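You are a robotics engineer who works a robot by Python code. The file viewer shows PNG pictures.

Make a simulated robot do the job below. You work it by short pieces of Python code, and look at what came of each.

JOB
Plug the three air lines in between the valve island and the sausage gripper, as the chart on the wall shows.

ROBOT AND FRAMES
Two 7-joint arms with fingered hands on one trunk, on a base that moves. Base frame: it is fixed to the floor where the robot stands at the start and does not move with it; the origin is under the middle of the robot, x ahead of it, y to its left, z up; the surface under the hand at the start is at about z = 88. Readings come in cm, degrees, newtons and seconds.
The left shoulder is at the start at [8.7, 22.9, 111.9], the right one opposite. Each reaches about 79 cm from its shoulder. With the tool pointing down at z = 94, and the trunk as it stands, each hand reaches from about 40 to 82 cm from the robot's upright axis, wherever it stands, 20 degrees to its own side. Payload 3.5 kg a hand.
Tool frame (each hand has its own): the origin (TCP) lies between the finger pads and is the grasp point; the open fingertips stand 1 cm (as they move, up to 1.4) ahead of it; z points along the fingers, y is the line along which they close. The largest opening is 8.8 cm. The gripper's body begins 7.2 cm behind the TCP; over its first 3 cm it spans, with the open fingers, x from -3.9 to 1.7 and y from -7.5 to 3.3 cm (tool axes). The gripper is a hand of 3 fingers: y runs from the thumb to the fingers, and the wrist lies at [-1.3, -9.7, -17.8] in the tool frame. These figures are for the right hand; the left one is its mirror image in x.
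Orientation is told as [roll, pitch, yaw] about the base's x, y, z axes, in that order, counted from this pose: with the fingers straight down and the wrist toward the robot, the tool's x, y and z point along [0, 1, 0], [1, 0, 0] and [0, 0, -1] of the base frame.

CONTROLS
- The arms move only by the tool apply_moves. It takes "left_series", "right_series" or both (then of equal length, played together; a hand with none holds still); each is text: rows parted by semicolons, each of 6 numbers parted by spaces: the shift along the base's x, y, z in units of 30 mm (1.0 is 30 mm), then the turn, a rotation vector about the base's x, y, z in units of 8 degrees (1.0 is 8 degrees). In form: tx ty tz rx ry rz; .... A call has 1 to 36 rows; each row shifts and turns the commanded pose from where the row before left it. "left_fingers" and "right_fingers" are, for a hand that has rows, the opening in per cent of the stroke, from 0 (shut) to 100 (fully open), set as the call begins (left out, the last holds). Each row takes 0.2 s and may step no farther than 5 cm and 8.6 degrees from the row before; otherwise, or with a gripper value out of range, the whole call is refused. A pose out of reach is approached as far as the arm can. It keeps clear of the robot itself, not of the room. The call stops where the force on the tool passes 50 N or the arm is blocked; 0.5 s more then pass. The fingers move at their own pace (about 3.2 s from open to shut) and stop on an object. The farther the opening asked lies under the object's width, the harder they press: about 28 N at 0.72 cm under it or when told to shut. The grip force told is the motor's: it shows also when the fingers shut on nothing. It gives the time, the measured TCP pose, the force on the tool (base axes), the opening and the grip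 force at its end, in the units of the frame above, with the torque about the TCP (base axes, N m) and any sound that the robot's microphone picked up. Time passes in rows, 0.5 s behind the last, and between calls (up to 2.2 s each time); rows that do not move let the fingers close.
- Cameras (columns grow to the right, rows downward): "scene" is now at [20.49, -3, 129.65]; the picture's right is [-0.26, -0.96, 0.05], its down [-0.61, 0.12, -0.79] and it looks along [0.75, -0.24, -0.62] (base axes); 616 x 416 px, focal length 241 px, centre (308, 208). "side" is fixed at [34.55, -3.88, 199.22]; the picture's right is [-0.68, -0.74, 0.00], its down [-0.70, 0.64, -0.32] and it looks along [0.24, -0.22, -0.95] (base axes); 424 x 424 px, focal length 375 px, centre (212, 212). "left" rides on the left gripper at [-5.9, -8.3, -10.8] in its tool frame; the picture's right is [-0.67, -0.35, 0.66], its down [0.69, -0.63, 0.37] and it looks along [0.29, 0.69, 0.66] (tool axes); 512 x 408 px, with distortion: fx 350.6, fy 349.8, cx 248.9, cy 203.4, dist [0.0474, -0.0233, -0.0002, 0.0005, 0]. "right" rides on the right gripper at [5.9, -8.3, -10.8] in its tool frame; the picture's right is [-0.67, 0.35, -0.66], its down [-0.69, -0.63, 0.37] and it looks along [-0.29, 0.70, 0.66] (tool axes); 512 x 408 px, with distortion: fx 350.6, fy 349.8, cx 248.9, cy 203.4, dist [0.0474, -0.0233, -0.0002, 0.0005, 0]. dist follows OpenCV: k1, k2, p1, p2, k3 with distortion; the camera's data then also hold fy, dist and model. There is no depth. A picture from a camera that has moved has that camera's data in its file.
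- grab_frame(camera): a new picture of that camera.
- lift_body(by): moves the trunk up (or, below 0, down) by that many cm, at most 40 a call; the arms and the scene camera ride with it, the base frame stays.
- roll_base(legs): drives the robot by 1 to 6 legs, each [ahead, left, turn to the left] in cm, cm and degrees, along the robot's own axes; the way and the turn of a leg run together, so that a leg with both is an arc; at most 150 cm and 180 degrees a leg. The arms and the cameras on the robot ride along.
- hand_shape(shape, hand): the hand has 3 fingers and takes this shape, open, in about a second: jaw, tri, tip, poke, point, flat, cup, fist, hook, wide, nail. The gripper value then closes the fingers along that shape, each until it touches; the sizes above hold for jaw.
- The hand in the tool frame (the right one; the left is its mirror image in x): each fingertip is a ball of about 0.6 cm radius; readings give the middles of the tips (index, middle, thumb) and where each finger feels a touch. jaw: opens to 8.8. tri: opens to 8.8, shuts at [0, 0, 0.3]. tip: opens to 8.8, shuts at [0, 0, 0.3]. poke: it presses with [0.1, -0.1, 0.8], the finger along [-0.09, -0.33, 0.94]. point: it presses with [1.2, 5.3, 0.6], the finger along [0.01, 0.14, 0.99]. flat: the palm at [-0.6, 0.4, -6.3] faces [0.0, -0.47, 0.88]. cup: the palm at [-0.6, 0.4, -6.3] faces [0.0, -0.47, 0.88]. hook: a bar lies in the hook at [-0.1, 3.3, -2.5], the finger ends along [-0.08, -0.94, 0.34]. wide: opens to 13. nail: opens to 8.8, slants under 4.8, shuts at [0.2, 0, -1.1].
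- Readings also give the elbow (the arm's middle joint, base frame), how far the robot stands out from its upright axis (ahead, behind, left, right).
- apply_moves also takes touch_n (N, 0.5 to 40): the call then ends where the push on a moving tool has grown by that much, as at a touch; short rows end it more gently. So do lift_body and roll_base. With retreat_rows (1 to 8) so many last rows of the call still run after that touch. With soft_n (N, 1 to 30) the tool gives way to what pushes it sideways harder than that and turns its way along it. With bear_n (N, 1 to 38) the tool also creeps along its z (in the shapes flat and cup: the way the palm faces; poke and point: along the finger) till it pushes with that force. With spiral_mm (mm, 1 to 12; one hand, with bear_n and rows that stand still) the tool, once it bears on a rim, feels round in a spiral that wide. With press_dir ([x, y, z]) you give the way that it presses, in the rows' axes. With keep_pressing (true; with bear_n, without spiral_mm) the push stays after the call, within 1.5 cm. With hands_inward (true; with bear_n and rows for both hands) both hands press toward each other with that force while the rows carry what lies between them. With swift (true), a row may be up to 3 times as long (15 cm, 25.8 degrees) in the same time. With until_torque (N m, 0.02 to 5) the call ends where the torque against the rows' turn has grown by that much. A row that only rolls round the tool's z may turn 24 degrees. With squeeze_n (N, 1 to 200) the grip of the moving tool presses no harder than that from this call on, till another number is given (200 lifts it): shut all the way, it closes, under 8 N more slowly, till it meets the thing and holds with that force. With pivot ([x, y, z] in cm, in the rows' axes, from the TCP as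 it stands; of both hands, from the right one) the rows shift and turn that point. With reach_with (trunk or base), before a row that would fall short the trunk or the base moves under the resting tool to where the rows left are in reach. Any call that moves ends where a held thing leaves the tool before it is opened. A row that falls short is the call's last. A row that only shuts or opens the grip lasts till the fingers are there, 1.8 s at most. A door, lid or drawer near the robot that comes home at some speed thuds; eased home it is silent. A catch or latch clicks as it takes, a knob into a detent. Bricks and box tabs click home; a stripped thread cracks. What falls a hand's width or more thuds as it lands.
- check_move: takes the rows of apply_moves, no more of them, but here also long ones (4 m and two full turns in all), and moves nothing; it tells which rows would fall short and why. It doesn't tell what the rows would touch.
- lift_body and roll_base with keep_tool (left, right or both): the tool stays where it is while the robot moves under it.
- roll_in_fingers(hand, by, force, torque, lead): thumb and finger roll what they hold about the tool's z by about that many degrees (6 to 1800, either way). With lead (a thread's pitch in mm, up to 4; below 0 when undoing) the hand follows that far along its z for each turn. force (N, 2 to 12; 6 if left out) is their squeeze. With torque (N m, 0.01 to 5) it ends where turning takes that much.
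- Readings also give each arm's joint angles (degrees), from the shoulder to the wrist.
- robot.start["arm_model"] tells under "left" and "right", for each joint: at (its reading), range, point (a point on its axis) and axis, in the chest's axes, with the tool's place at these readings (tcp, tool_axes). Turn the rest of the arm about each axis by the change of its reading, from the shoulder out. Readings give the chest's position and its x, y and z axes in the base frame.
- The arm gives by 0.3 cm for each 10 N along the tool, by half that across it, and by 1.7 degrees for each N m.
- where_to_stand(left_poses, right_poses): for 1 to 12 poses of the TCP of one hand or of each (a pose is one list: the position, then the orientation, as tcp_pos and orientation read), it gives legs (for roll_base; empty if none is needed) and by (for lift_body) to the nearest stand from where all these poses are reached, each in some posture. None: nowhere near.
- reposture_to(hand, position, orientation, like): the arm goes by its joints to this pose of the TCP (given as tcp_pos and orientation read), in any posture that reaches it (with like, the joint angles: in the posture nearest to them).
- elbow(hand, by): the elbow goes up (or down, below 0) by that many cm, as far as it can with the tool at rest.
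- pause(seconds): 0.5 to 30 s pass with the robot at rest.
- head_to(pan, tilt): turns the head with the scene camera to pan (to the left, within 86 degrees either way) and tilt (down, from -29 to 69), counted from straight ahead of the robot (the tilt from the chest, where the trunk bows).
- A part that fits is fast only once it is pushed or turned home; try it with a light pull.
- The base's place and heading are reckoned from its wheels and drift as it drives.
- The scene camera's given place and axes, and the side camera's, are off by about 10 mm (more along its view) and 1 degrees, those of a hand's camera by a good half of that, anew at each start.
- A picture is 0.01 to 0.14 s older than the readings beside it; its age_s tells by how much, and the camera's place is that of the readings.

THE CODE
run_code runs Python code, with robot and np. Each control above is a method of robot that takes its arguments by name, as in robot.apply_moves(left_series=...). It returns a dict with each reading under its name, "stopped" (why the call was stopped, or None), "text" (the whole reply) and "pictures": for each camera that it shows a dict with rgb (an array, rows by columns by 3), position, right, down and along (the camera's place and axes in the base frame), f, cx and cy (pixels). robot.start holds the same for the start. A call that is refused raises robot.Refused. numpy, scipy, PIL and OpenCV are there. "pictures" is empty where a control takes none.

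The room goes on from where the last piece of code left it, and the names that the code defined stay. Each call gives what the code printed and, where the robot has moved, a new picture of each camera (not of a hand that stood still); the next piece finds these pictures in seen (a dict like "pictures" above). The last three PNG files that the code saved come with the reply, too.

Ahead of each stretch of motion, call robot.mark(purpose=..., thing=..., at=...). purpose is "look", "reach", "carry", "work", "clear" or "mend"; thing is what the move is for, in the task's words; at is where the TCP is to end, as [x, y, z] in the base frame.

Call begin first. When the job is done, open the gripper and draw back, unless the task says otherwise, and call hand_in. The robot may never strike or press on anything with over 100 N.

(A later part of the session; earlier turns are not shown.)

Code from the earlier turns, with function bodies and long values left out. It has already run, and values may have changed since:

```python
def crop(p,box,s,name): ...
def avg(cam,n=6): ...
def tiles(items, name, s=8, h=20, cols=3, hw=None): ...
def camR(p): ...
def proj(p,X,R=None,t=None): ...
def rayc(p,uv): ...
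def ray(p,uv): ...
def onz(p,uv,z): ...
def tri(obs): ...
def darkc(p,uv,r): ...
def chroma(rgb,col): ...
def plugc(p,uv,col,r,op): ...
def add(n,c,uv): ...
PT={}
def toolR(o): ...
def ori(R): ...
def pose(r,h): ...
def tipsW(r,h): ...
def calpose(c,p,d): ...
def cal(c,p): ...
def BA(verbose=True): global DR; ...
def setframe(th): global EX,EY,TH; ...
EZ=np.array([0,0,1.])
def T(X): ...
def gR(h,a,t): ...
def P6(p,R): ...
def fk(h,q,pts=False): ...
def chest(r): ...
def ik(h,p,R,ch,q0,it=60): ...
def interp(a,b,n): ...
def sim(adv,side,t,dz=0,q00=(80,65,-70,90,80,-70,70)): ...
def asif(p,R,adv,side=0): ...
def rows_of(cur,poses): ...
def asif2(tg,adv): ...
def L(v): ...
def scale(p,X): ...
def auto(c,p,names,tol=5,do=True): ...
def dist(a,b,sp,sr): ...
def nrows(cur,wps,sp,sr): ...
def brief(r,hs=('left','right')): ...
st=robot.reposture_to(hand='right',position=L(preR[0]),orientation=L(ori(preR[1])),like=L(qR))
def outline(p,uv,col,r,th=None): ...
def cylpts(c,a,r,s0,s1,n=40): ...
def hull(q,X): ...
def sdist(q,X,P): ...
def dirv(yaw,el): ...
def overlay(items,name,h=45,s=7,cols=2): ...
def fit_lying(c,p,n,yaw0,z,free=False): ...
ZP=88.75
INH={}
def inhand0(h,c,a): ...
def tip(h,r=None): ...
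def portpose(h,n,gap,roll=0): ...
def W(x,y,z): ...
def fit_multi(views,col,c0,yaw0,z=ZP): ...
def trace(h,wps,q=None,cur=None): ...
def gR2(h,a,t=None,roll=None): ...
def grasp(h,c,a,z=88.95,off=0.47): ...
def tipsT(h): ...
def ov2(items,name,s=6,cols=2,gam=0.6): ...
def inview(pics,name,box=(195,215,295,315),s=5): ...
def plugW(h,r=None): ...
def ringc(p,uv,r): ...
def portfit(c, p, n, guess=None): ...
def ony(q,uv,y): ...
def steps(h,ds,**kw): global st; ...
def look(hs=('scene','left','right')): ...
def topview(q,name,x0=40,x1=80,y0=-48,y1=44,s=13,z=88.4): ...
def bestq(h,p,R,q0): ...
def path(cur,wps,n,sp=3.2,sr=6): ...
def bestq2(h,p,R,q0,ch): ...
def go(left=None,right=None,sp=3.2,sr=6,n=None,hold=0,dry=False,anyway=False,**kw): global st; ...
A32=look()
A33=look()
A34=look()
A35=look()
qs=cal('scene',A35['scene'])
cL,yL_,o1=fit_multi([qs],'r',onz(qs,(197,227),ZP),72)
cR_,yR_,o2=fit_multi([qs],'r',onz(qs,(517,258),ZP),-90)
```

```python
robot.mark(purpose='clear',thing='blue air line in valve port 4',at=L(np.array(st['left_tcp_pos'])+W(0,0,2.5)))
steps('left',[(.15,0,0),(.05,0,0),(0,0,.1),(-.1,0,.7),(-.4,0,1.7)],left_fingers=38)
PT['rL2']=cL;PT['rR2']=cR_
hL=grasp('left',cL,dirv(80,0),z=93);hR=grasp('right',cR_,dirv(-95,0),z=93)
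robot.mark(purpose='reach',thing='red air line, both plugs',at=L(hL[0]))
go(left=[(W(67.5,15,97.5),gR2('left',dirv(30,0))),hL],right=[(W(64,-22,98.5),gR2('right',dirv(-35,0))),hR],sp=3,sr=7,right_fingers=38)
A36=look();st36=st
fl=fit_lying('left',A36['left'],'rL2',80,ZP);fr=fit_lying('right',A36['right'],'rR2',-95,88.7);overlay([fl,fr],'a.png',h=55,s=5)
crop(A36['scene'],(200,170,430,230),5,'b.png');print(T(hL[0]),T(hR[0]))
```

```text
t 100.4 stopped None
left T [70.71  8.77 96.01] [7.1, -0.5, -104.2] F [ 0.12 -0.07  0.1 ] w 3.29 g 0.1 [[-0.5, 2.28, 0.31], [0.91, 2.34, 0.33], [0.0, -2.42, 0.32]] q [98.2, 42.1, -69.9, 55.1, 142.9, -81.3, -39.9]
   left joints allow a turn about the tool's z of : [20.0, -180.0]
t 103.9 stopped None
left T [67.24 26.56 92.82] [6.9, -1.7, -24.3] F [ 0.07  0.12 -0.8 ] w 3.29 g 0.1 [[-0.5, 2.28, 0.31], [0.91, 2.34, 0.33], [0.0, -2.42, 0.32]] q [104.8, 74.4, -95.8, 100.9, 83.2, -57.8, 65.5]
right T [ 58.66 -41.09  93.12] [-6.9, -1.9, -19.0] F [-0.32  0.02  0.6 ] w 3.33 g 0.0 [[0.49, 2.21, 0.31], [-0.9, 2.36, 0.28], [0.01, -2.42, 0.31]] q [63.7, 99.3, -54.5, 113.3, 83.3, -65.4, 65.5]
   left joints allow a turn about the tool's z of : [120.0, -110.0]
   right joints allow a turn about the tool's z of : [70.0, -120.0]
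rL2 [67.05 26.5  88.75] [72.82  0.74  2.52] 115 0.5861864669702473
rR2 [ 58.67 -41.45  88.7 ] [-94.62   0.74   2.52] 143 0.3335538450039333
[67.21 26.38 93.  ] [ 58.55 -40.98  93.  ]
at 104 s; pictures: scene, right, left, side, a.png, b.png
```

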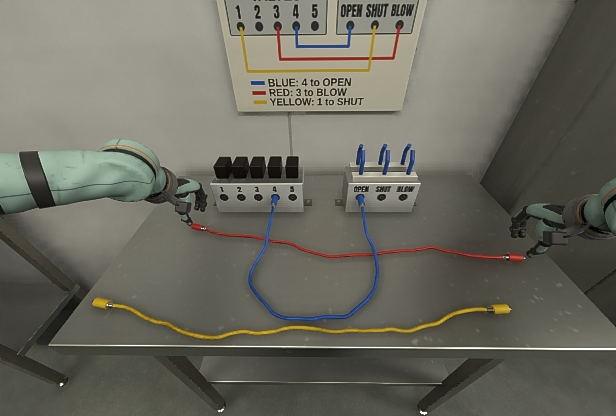

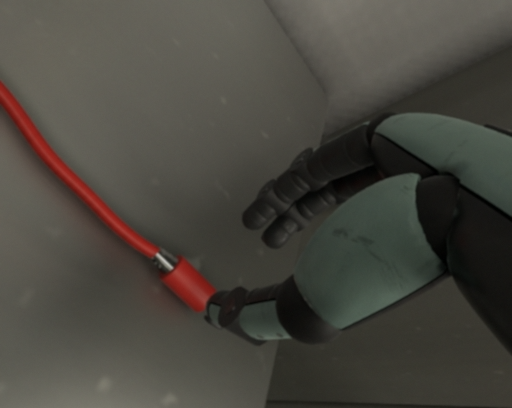

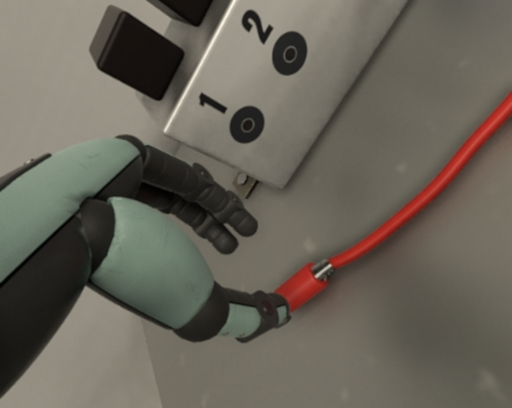

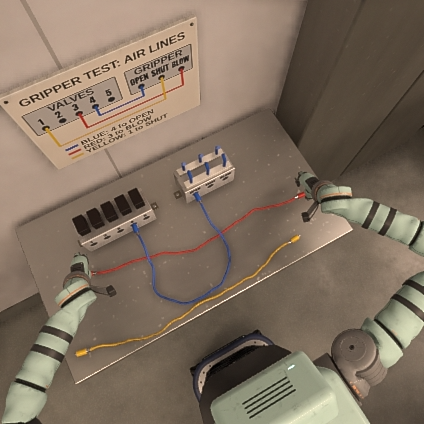

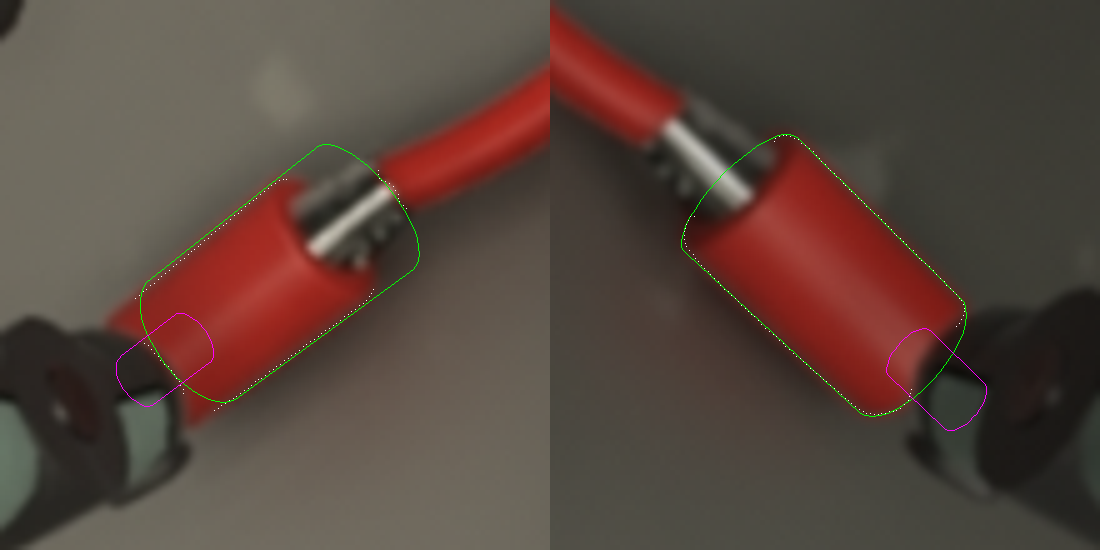

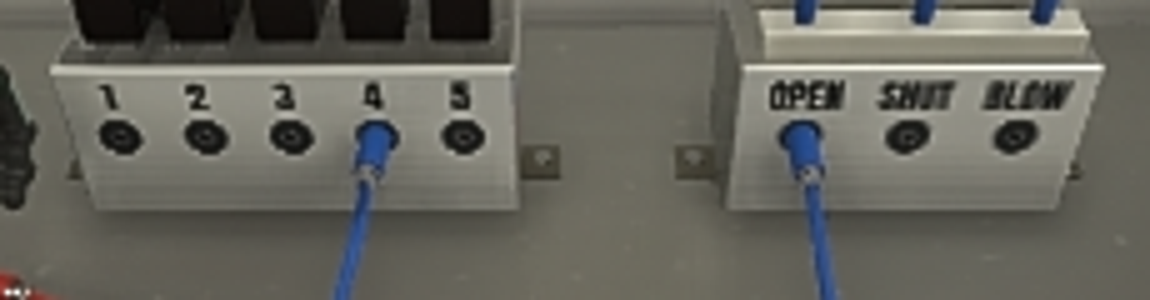

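```python
PT['rL2']=fl[1]+0.55*fl[2];fl=fit_lying('left',A36['left'],'rL2',73,ZP)
for n in('v1','v2'): portfit('left',A36['left'],n)
assert np.linalg.norm(fl[1]-PT['rL2'])<0.3
gL=grasp('left',fl[1],fl[2],z=88.98,off=0.38);gRr=grasp('right',fr[1],fr[2],z=89.07,off=0.38)
gL=(gL[0]+0.1*gL[1][:,1],gL[1]);gRr=(gRr[0]+0.1*gRr[1][:,1],gRr[1])
robot.mark(purpose='reach',thing='red air line, both plugs',at=L(gL[0]))
go(left=[gL],right=[gRr],n=6);print(T(gL[0]),T(gRr[0]));tipsT('left');tipsT('right')
A37=look(('left','right'));st37=st
ov2([(cal('left',A37['left']),fl[1],fl[2],tipsW(st,'left'),60),(cal('right',A37['right']),fr[1],fr[2],tipsW(st,'right'),60)],'a.png')
for h,f in(('left',fl),('right',fr)):
    p,R=pose(st,h);print(R.T@(f[1]-p),R.T@f[2])
```

```text
rL2 [67.24 27.1  88.75] [72.33  0.74  2.52] 114 0.47607208075408786
left v1 dy,dz,r [ 0.1  -0.03  1.03] [247.32 125.28] 204 0.08
left v2 dy,dz,r [ 0.12 -0.02  1.03] [289.89  54.16] 225 0.12
t 105.5 stopped None
left T [67.14 26.52 89.01] [6.6, -2.0, -31.9] F [-0.87 -1.46  3.1 ] w 3.31 g 0.1 [[-0.5, 2.28, 0.31], [0.91, 2.34, 0.33], [-0.02, -2.29, 0.34]] q [99.0, 74.1, -95.2, 99.4, 79.6, -48.4, 55.4]
right T [ 58.78 -41.13  89.18] [-6.9, -1.9, -19.0] F [-0.32  0.02  2.8 ] w 3.33 g 0.1 [[0.49, 2.21, 0.31], [-0.9, 2.36, 0.28], [0.08, -2.33, 0.35]] q [59.6, 96.4, -56.1, 112.4, 75.6, -61.4, 67.9]
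   left_touch : [None, None, [-0.33, -2.61, 1.03]]
   right_touch : [None, None, [0.46, -2.54, 0.95]]
   left joints allow a turn about the tool's z of : [110.0, -120.0]
   right joints allow a turn about the tool's z of : [70.0, -130.0]
[67.31 26.67 88.98] [ 58.9  -41.09  89.07]
tips [[69.18, 25.39, 88.72], [69.66, 26.71, 88.87], [64.98, 27.24, 88.59]]
touch [None, None, [64.63, 27.11, 87.86]]
tips [[61.03, -40.87, 88.89], [61.06, -42.25, 89.09], [56.47, -40.9, 88.75]]
touch [None, None, [56.31, -40.58, 88.1]]
[ 0.54 -0.09  0.32] [ 0.99 -0.    0.11]
[-0.27 -0.1   0.51] [-0.99  0.    0.12]
at 105 s; pictures: scene, right, left, side, a.png
```

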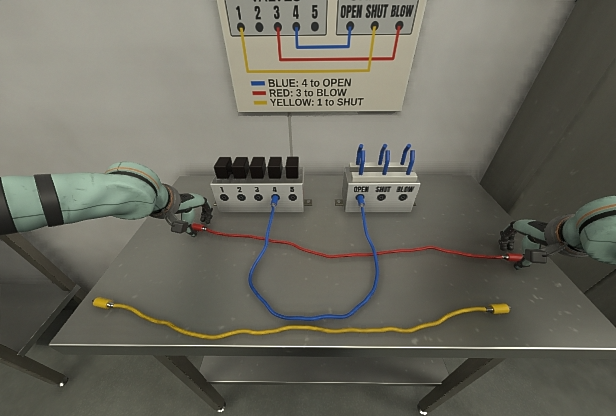

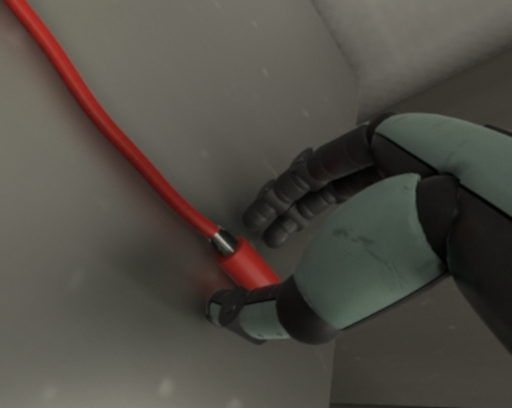

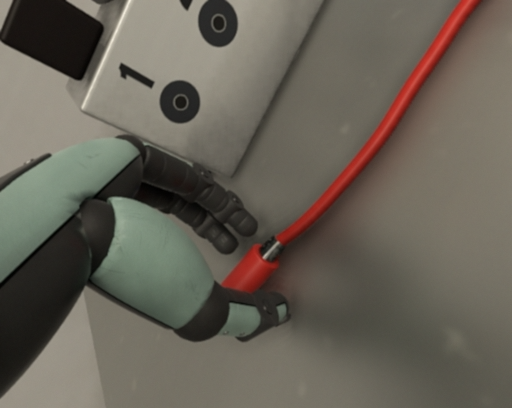

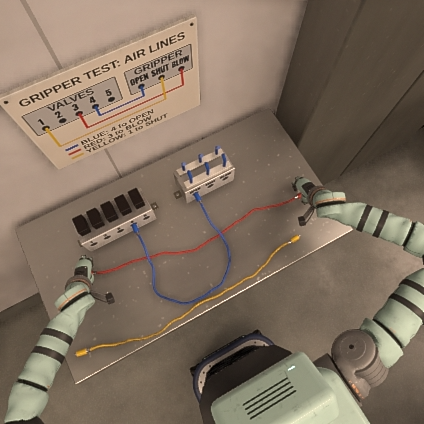

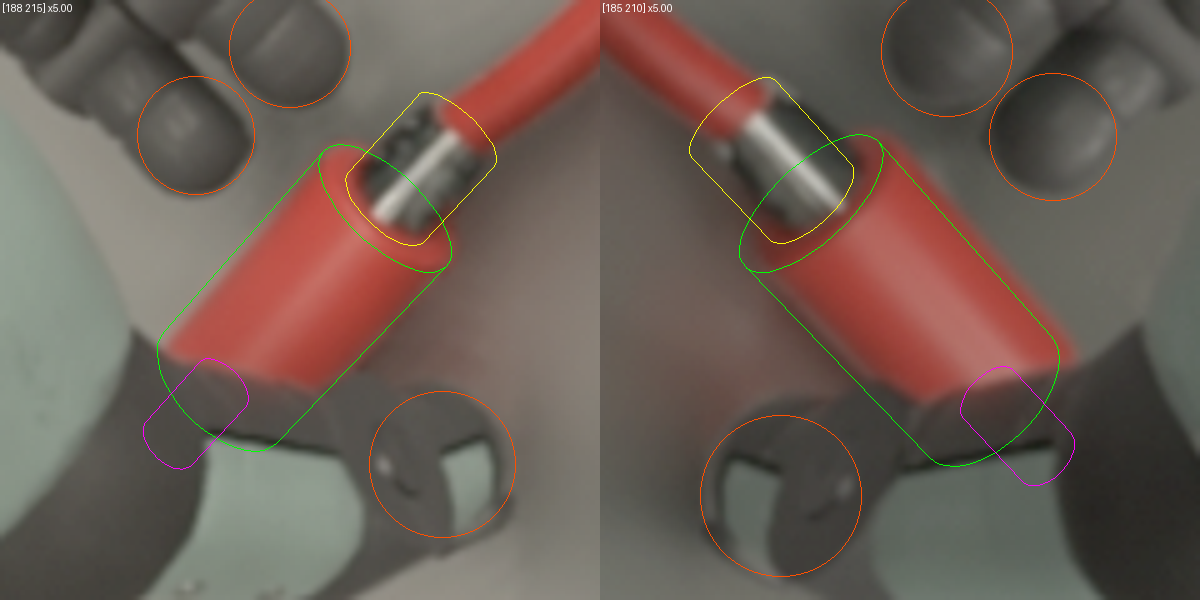

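```python
def ser(ds): return '; '.join(' '.join(f'{v:.4f}' for v in np.r_[W(*d[:3])/3,(W(*d[3:])/8 if len(d)>3 else np.zeros(3))]) for d in ds)
def steps2(dl,dr,**kw):
    global st
    st=robot.apply_moves(left_series=ser(dl),right_series=ser(dr),**kw);brief(st);return st
Z=(0,0,0)
steps2([(.08,.11,0)]+[Z]*6,[(.05,0,0)]+[Z]*6,left_fingers=0,right_fingers=0,squeeze_n=12)
A38=look(('left','right'));st38=st
INH['left']=(np.array([0.45,-0.25,0.4]),np.array([0.992,0,0.122]));INH['right']=(np.array([-0.42,-0.25,0.42]),np.array([-0.992,0,0.122]))
ov2([(cal(h,A38[h]),*plugW(h),[],50) for h in('left','right')],'a.png')
```

```text
t 107.3 stopped None
left T [67.21 26.69 89.09] [6.6, -1.9, -31.8] F [-1.53 -0.49  3.3 ] w 0.67 g 12.0 [[-0.47, 0.81, 0.44], [0.98, 0.92, 0.37], [0.05, -1.39, 0.31]] q [99.0, 74.1, -95.2, 99.2, 79.9, -48.3, 55.0]
right T [ 58.72 -41.02  89.09] [-7.0, -1.9, -19.0] F [ 0.17 -0.68  1.1 ] w 1.03 g 12.5 [[0.5, 1.1, 0.35], [-0.9, 1.12, 0.28], [-0.01, -1.13, 0.18]] q [59.7, 96.2, -56.1, 112.4, 75.6, -61.7, 68.1]
   left_mean force : [-1.04, 0.4, 4.34]
   left_touch : [[-0.61, 0.48, 0.34], [0.93, 0.65, 0.36], [-0.05, -1.17, 0.35]]
   right_mean force : [-0.63, 0.36, 2.21]
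   right_touch : [[0.52, 0.65, 0.26], [-0.86, 0.65, 0.45], [0.02, -0.77, 0.38]]
   left joints allow a turn about the tool's z of : [110.0, -120.0]
   right joints allow a turn about the tool's z of : [70.0, -130.0]
at 107 s; pictures: scene, right, left, side, a.png
```

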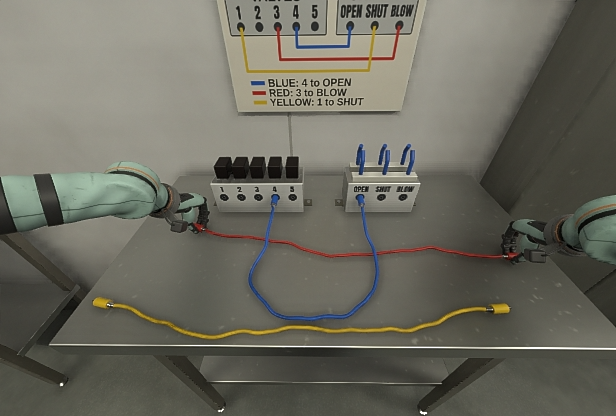

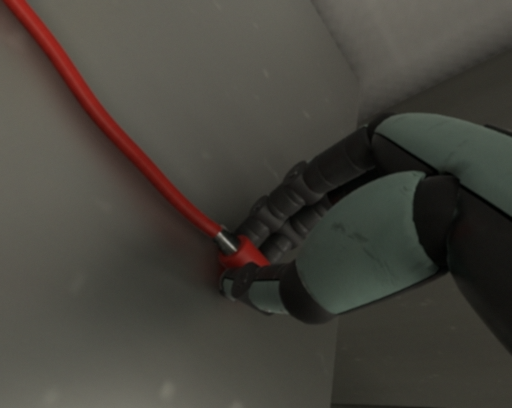

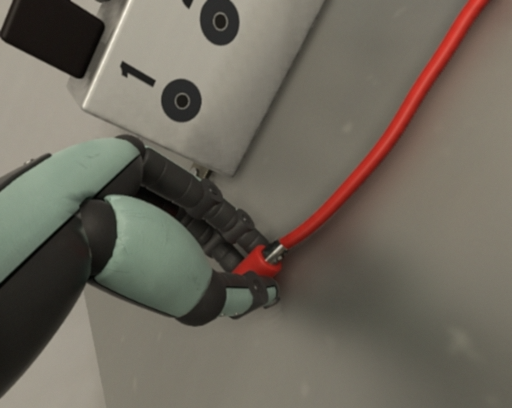

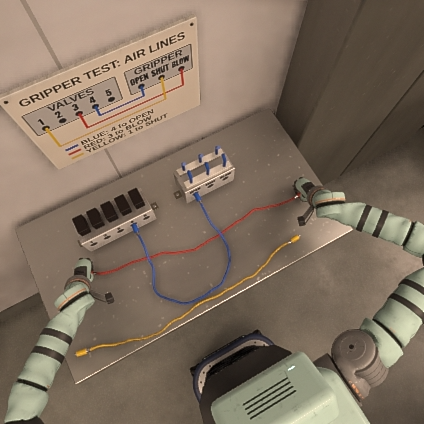

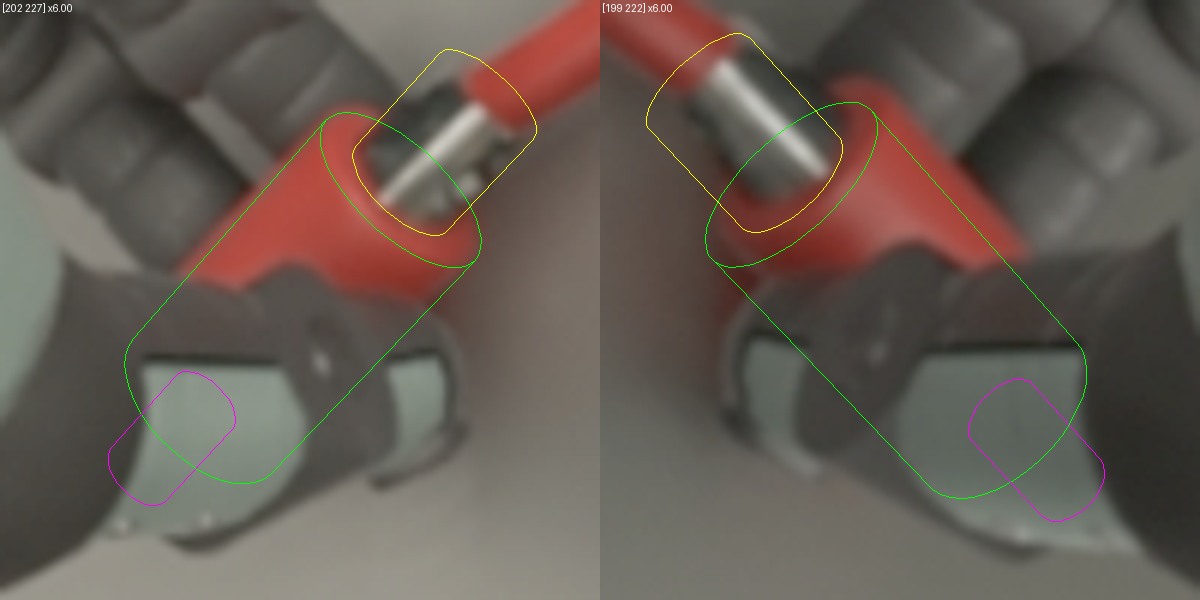

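```python
def U(v): v=np.array(v,float);return v/np.linalg.norm(v)
INH['left']=(np.array([0.45,-0.23,0.38]),U([0.992,0.07,0.115]));INH['right']=(np.array([-0.4,-0.02,0.42]),U([-0.992,0.01,0.122]))
pl=portpose('left','v3',2.0,-7);pr=portpose('right','BLOW',2.0)
wl=[(W(67,26.2,91.2),gR2('left',dirv(67,0))),(W(66.6,20.5,93.8),gR2('left',dirv(28,0),None,5)),pl]
wr=[(W(59,-40.4,91.2),gR2('right',dirv(-89,0))),(W(62.8,-31.5,94),gR2('right',dirv(-42,0))),pr]
robot.mark(purpose='carry',thing='red air line to valve port 3 and BLOW',at=L(pl[0]))
go(left=wl,right=wr,sp=2.4,sr=7);print(T(pl[0]),T(pr[0]))
A39=look();st39=st
def both(A,name='a.png'):
    it=[]
    for h,o in(('left','right'),('right','left')):
        c,a=plugW(h);it+=[(cal(h,A[h]),c,a,[],50),(cal(o,A[o]),c,a,[],35),(cal('scene',A['scene']),c,a,[],15)]
    ov2(it,name,cols=3)
both(A39);topview(cal('scene',A39['scene']),'b.png')
```

```text
t 111.0 stopped None
left T [68.77 12.8  93.15] [6.5, -7.0, -99.9] F [ 0.39  0.1  -1.  ] w 0.62 g 12.0 [[-0.47, 0.81, 0.44], [0.97, 1.01, 0.28], [0.05, -1.39, 0.31]] q [91.2, 53.4, -70.9, 68.5, 144.8, -69.2, -44.3]
right T [ 68.88 -21.96  93.26] [-7.3, -0.3, 75.3] F [-0.39  0.73 -0.7 ] w 1.02 g 11.8 [[0.55, 1.06, 0.33], [-0.9, 1.12, 0.28], [-0.03, -1.22, 0.3]] q [81.4, 55.6, -50.5, 63.0, 139.0, -93.5, -42.2]
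   left_touch : [[-0.53, 0.53, 0.31], [1.03, 0.65, 0.44], [0.11, -1.01, 0.3]]
   right_touch : [[0.54, 0.62, 0.31], [-0.87, 0.68, 0.34], [-0.05, -0.82, 0.34]]
   left joints allow a turn about the tool's z of : [40.0, -40.0]
   right joints allow a turn about the tool's z of : [160.0, -40.0]
[68.65 12.91 93.31] [ 68.73 -21.95  93.3 ]
at 116 s; pictures: scene, right, left, side, a.png, b.png
```

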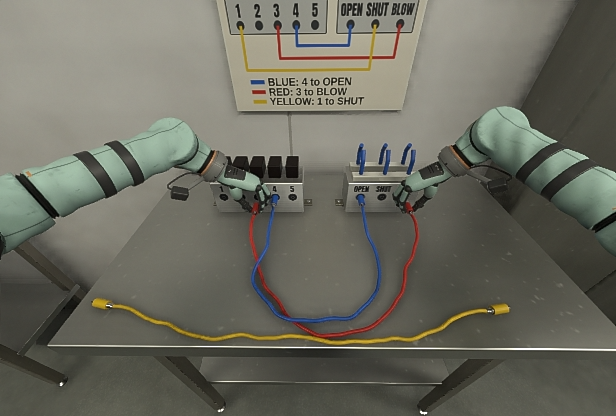

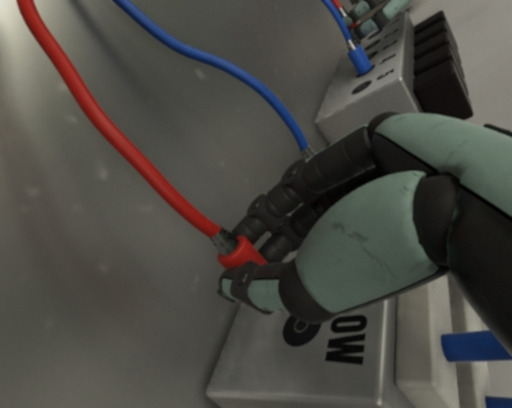

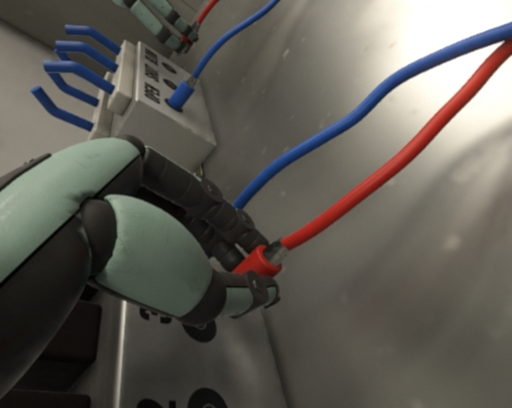

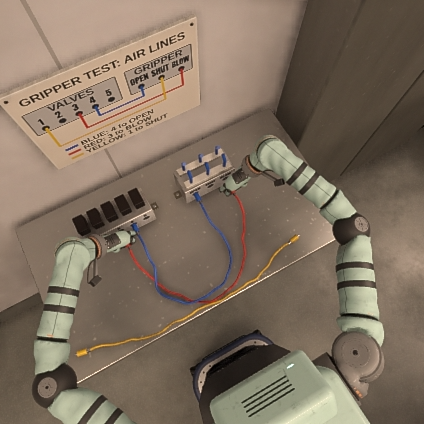

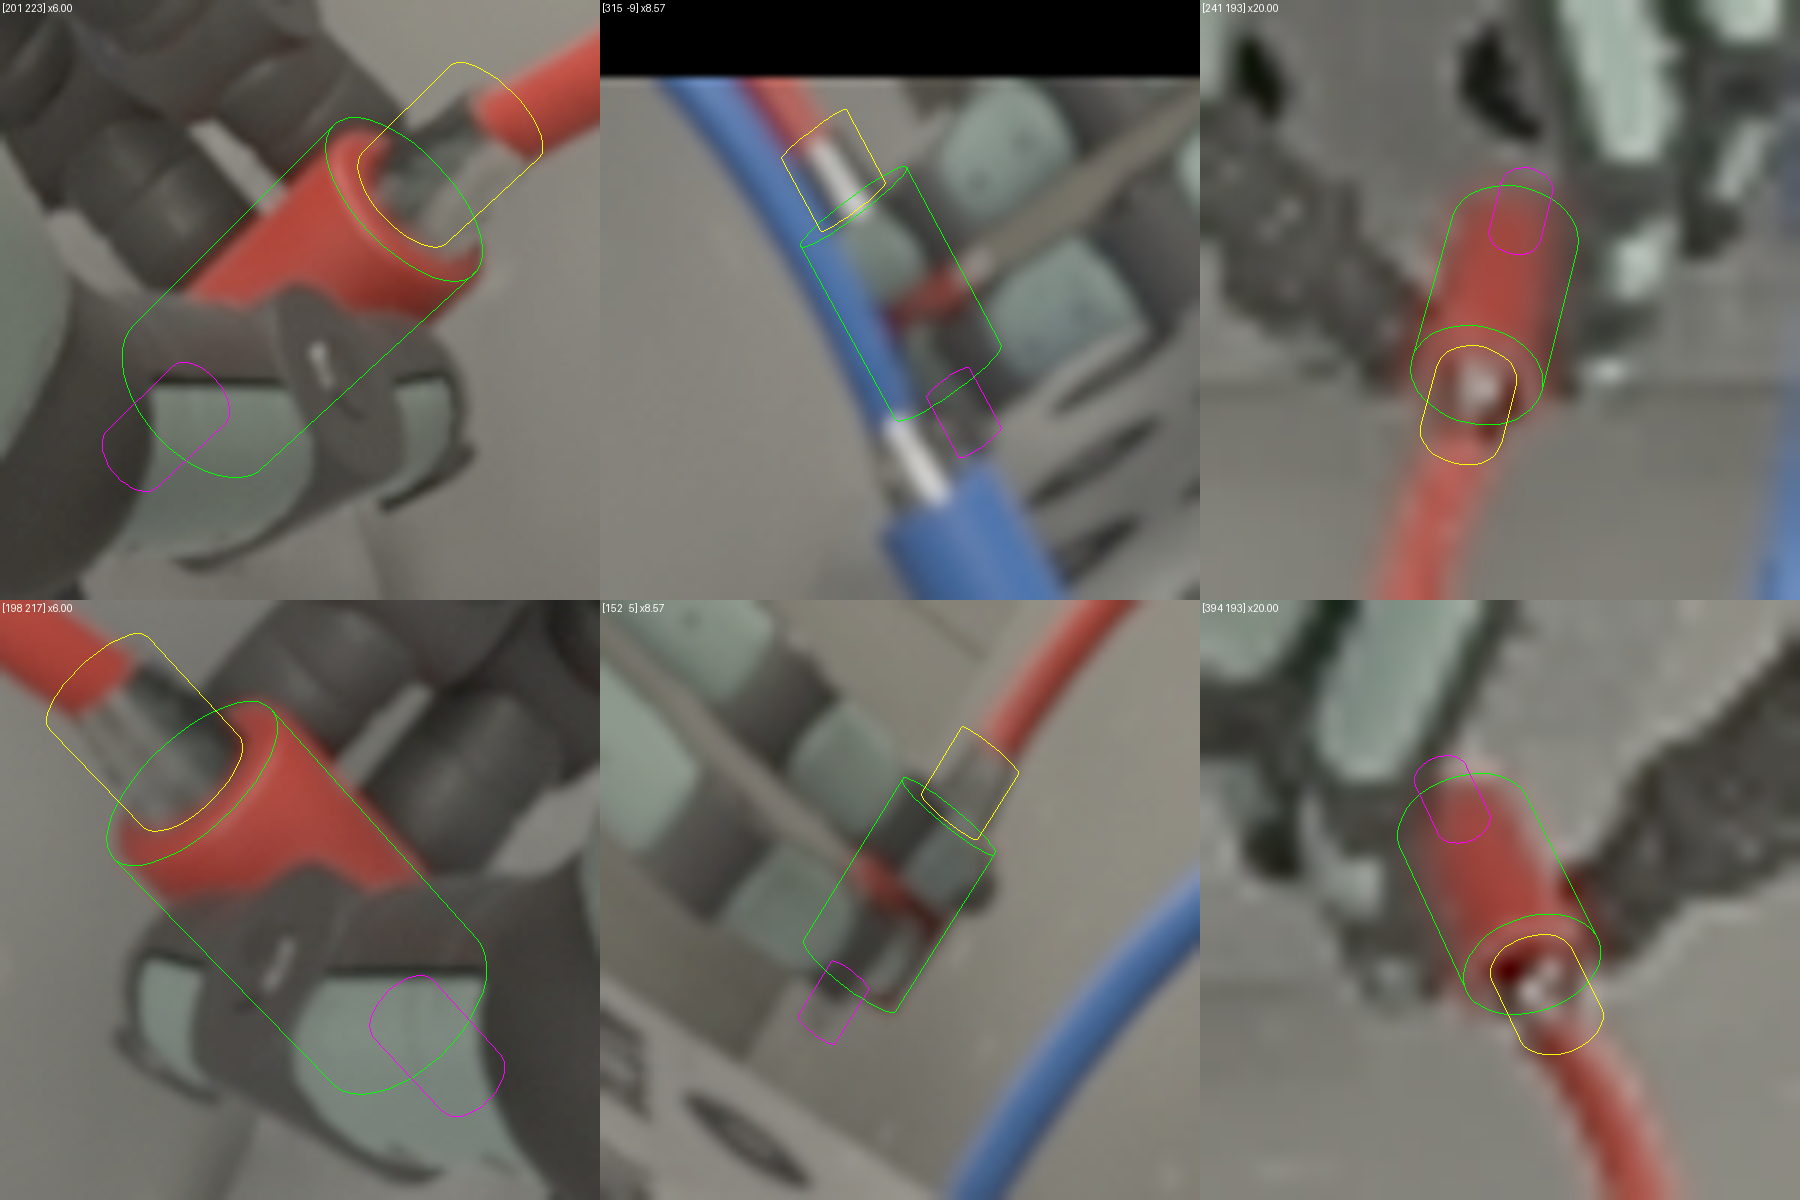

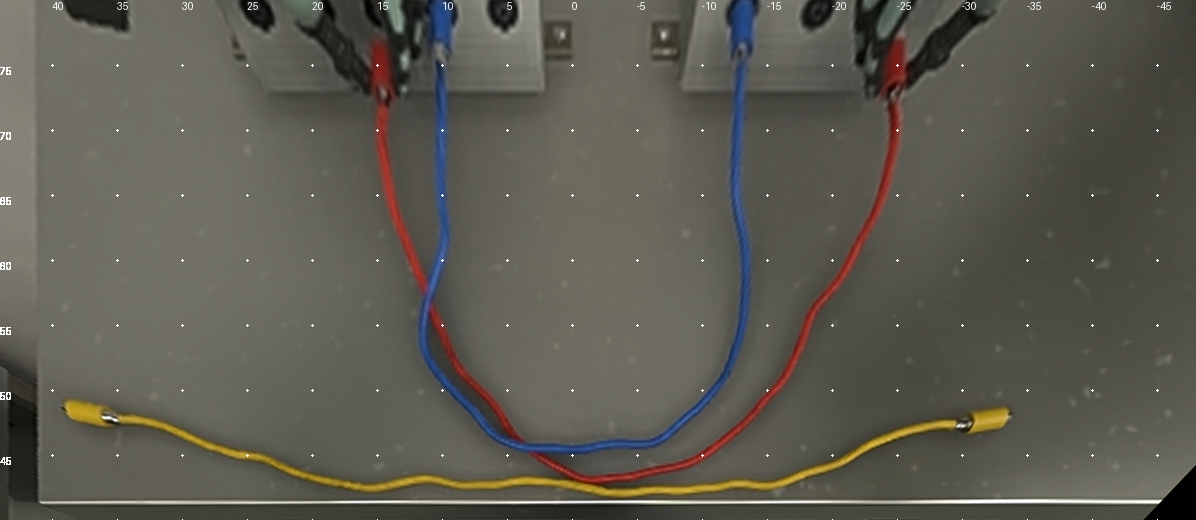

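```python
portfit('left',A39['left'],'v3');portfit('right',A39['right'],'BLOW');portfit('left',A39['left'],'BLOW');portfit('left',A39['left'],'SHUT');portfit('right',A39['right'],'v5')
portfit('scene',A39['scene'],'v5');portfit('scene',A39['scene'],'SHUT')
for h,n in(('left','v3'),('right','BLOW')): print(T(tip(h)[0]),T(tip(h)[1]),T(PT[n]),proj(cal(h,A39[h]),PT[n]))
tiles([(A39['left'],(200,326)),(A39['right'],(301,328))],'a.png',s=8,h=25,cols=2)
```

```text
left v3 dy,dz,r [0.06 0.02 1.04] [198.86 322.61] 130 0.27
right BLOW dy,dz,r [-0.13  0.23  1.11] [302.89 323.73] 140 0.61
left BLOW dy,dz,r [0.11 0.01 0.98] [169.16  68.14] 66 0.09
left SHUT dy,dz,r [0.08 0.03 0.97] [171.05  84.76] 59 0.11
right v5 dy,dz,r [-0.55  0.19  0.97] [361.38  87.51] 86 0.17
scene v5 dy,dz,r [ 0.01 -0.05  0.97] [292.69 197.25] 43 0.16
scene SHUT dy,dz,r [ 0.03 -0.04  0.97] [381.92 197.12] 44 0.13
[71.38 13.04 92.81] [1.   0.   0.01] [73.26 13.13 92.95] [199.04 321.65]
[ 71.47 -21.98  92.91] [1.   0.   0.01] [ 73.31 -21.98  92.93] [299.36 321.67]
at 116 s; pictures: a.png
```

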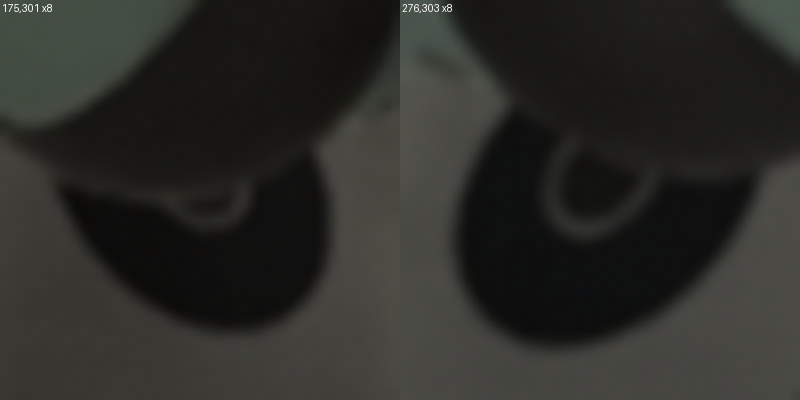

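```python
def look(hs=('scene','left','right'),n=2): return {c:avg(c,n) for c in hs}
robot.mark(purpose='work',thing='red air line into valve port 3 and BLOW',at=L(PT['v3']-1.7*EX+0.3*EZ))
steps2([(.5,.05,.1),(.5,.05,.1),(.5,0,0),(.2,0,0)]+[(.15,0,0)]*6,[(.5,0,.03),(.5,0,.03),(.5,0,0),(.3,0,0)]+[(.15,0,0)]*6,touch_n=6)
A40=look();st40=st
def cmp(Aa,Ab,bl,br):
    inview([Aa['left'],Ab['left'],Aa['right'],Ab['right']],'a.png',box=(200,215,300,315),s=4)
    inview([Aa['scene'],Ab['scene']],'b.png',box=(bl-20,180,bl+25,220),s=13);inview([Aa['scene'],Ab['scene']],'c.png',box=(br-22,180,br+23,220),s=13)
cmp(A39,A40,258,404)
```

```text
t 119.7 stopped stopped in row 10 (right hand): the force on the tool changed by as much as was asked; the commanded pose now lies on the row's line, as far along as the tool got
left T [71.15 12.9  93.27] [6.5, -7.1, -99.9] F [-2.91 -0.73 -1.6 ] w 0.64 g 12.0 [[-0.64, 0.77, 0.35], [0.92, 0.84, 0.26], [-0.01, -1.4, 0.3]] q [90.0, 47.5, -64.4, 58.1, 143.2, -76.8, -44.3]
right T [ 71.23 -22.05  93.37] [-7.3, -0.3, 75.3] F [-5.31  0.62 -0.5 ] w 0.98 g 12.1 [[0.65, 1.01, 0.27], [-0.88, 1.06, 0.21], [0.12, -1.13, 0.25]] q [84.8, 50.1, -50.6, 51.1, 139.4, -97.3, -45.9]
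   left_touch : [[-0.55, 0.47, 0.33], [0.85, 0.48, 0.46], [0.02, -1.05, 0.3]]
   right_touch : [[0.63, 0.74, 0.25], [-0.91, 0.7, 0.31], [0.1, -0.82, 0.22]]
   left joints allow a turn about the tool's z of : [20.0, -50.0]
   right joints allow a turn about the tool's z of : [170.0, -20.0]
   stopped in row 10 (right hand) : the force on the tool changed by as much as was asked; the commanded pose now lies on the row's line, as far along as the tool got
at 120 s; pictures: scene, right, left, side, a.png, b.png, c.png
```

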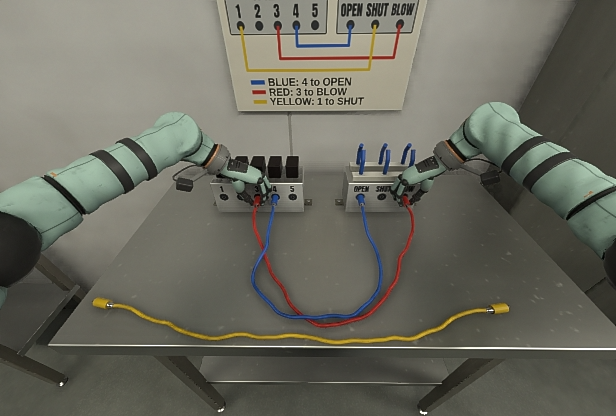

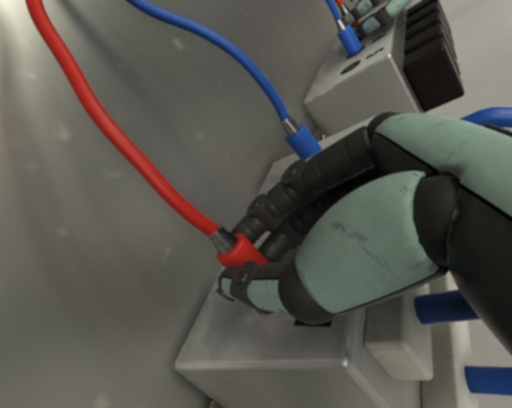

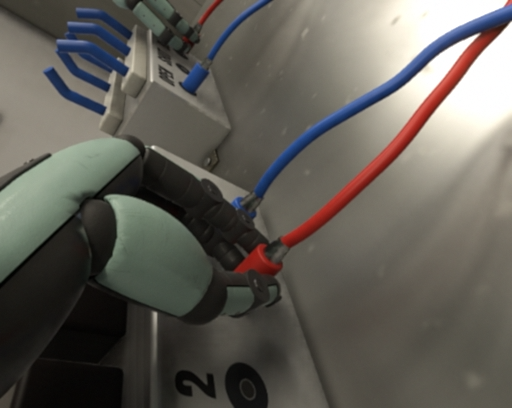

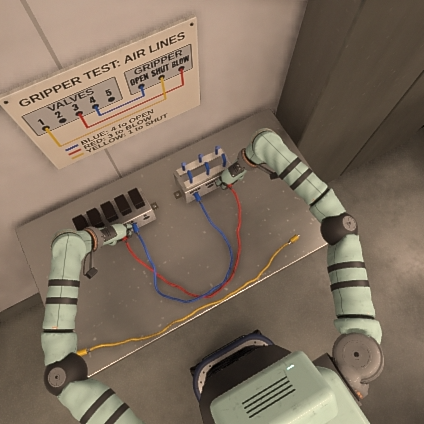

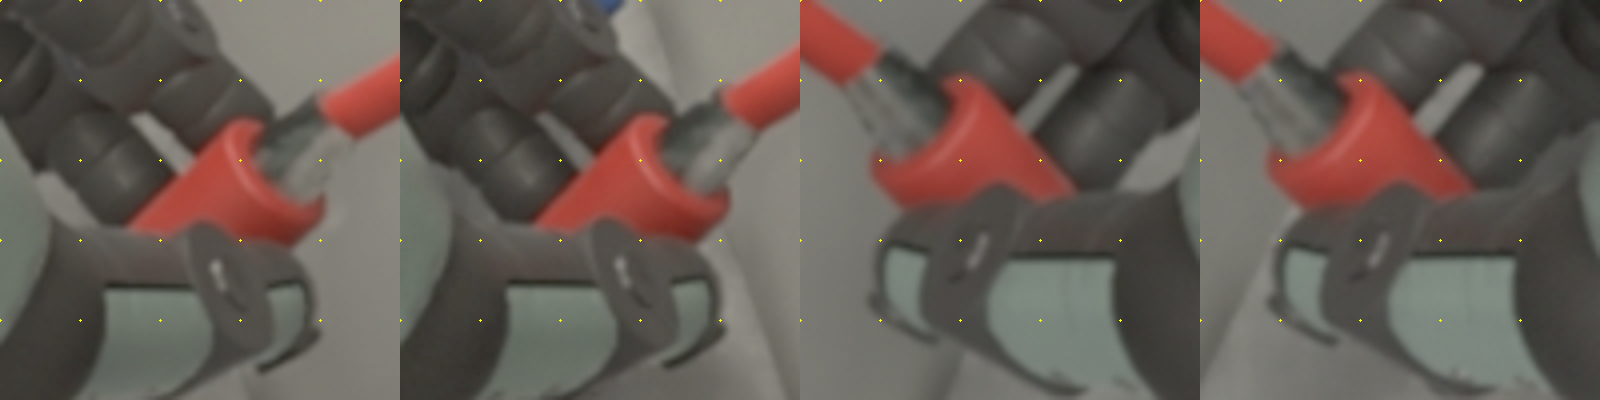

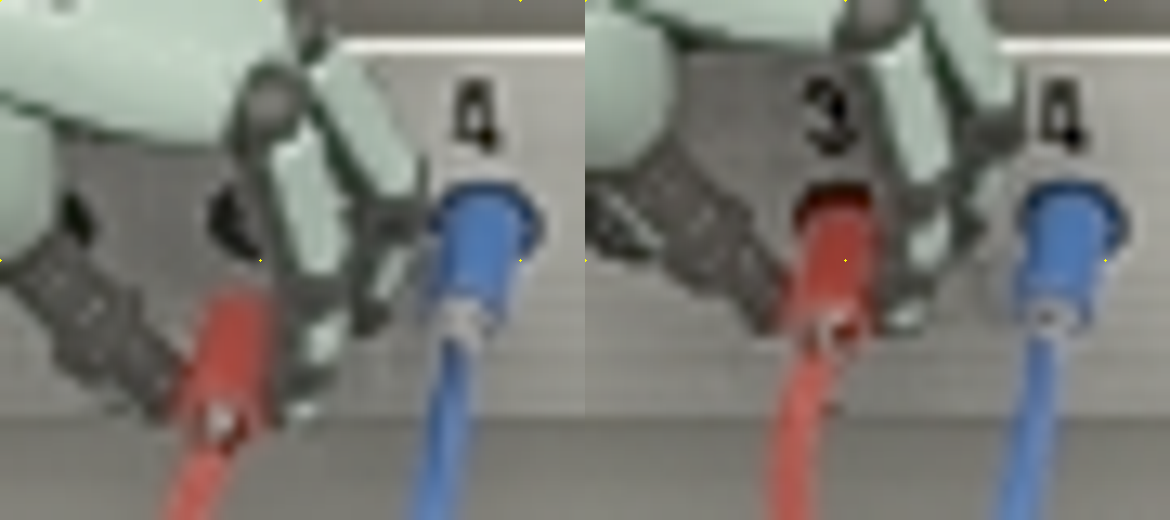

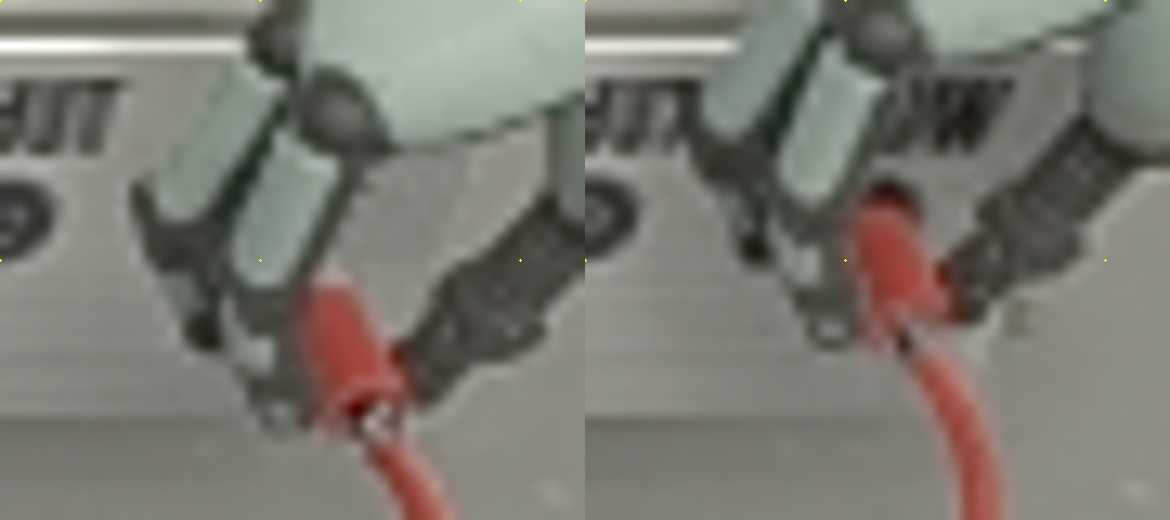

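```python
robot.mark(purpose='work',thing='red air line into BLOW',at=L(PT['BLOW']-1.4*EX+0.3*EZ))
steps('right',[(0,.01,-.04)]*5+[Z]*5,bear_n=16,press_dir=L(EX),squeeze_n=20)
robot.mark(purpose='work',thing='red air line into valve port 3',at=L(PT['v3']-1.4*EX+0.3*EZ))
steps('left',[(0,.01,-.04)]*5+[Z]*5,bear_n=16,press_dir=L(EX),squeeze_n=20)
brief(st,['right'])
A41=look();st41=st;cmp(A40,A41,258,404)
```

```text
t 122.0 stopped None
right T [ 71.59 -22.02  93.16] [-7.4, -0.3, 75.1] F [-11.42  -0.92   2.7 ] w 0.8 g 19.8 [[0.79, 0.9, 0.31], [-0.88, 1.05, 0.22], [0.19, -1.2, 0.32]] q [85.8, 48.3, -50.6, 47.2, 139.4, -98.2, -47.2]
   left_mean force : [-1.32, -0.59, -0.78]
   left_touch : [[-0.46, 0.46, 0.41], [0.9, 0.66, 0.42], [0.02, -0.96, 0.27]]
   right_mean force : [-11.33, 2.31, 1.65]
   right_touch : [[0.69, 0.61, 0.3], [-0.96, 0.62, 0.34], [0.19, -0.74, 0.27]]
   right joints allow a turn about the tool's z of : [200.0, -10.0]
t 124.2 stopped None
left T [71.6  12.9  93.37] [6.6, -7.0, -100.0] F [-9.77 -0.51  1.5 ] w 0.62 g 19.7 [[-0.57, 0.85, 0.43], [1.08, 0.83, 0.19], [-0.09, -1.26, 0.27]] q [90.3, 45.6, -64.1, 54.0, 143.8, -78.5, -45.7]
   left_mean force : [-10.89, 1.9, 1.02]
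   left_touch : [[-0.66, 0.48, 0.43], [1.01, 0.57, 0.32], [-0.13, -0.95, 0.25]]
   right_mean force : [-5.14, 0.74, 2.35]
   right_touch : [[0.87, 0.41, 0.18], [-0.95, 0.59, 0.35], [0.07, -0.97, 0.25]]
   left joints allow a turn about the tool's z of : [20.0, -50.0]
t 124.2 stopped None
right T [ 71.71 -21.95  93.29] [-7.5, -0.3, 75.1] F [-7.2  -0.89  2.2 ] w 0.78 g 19.9 [[0.91, 0.68, 0.26], [-0.9, 1.08, 0.25], [0.14, -1.27, 0.24]] q [85.9, 48.1, -50.6, 46.9, 139.3, -98.2, -47.3]
   left_mean force : [-10.89, 1.9, 1.02]
   left_touch : [[-0.66, 0.48, 0.43], [1.01, 0.57, 0.32], [-0.13, -0.95, 0.25]]
   right_mean force : [-5.14, 0.74, 2.35]
   right_touch : [[0.87, 0.41, 0.18], [-0.95, 0.59, 0.35], [0.07, -0.97, 0.25]]
   left joints allow a turn about the tool's z of : [20.0, -50.0]
at 124 s; pictures: scene, right, left, side, a.png, b.png, c.png
```

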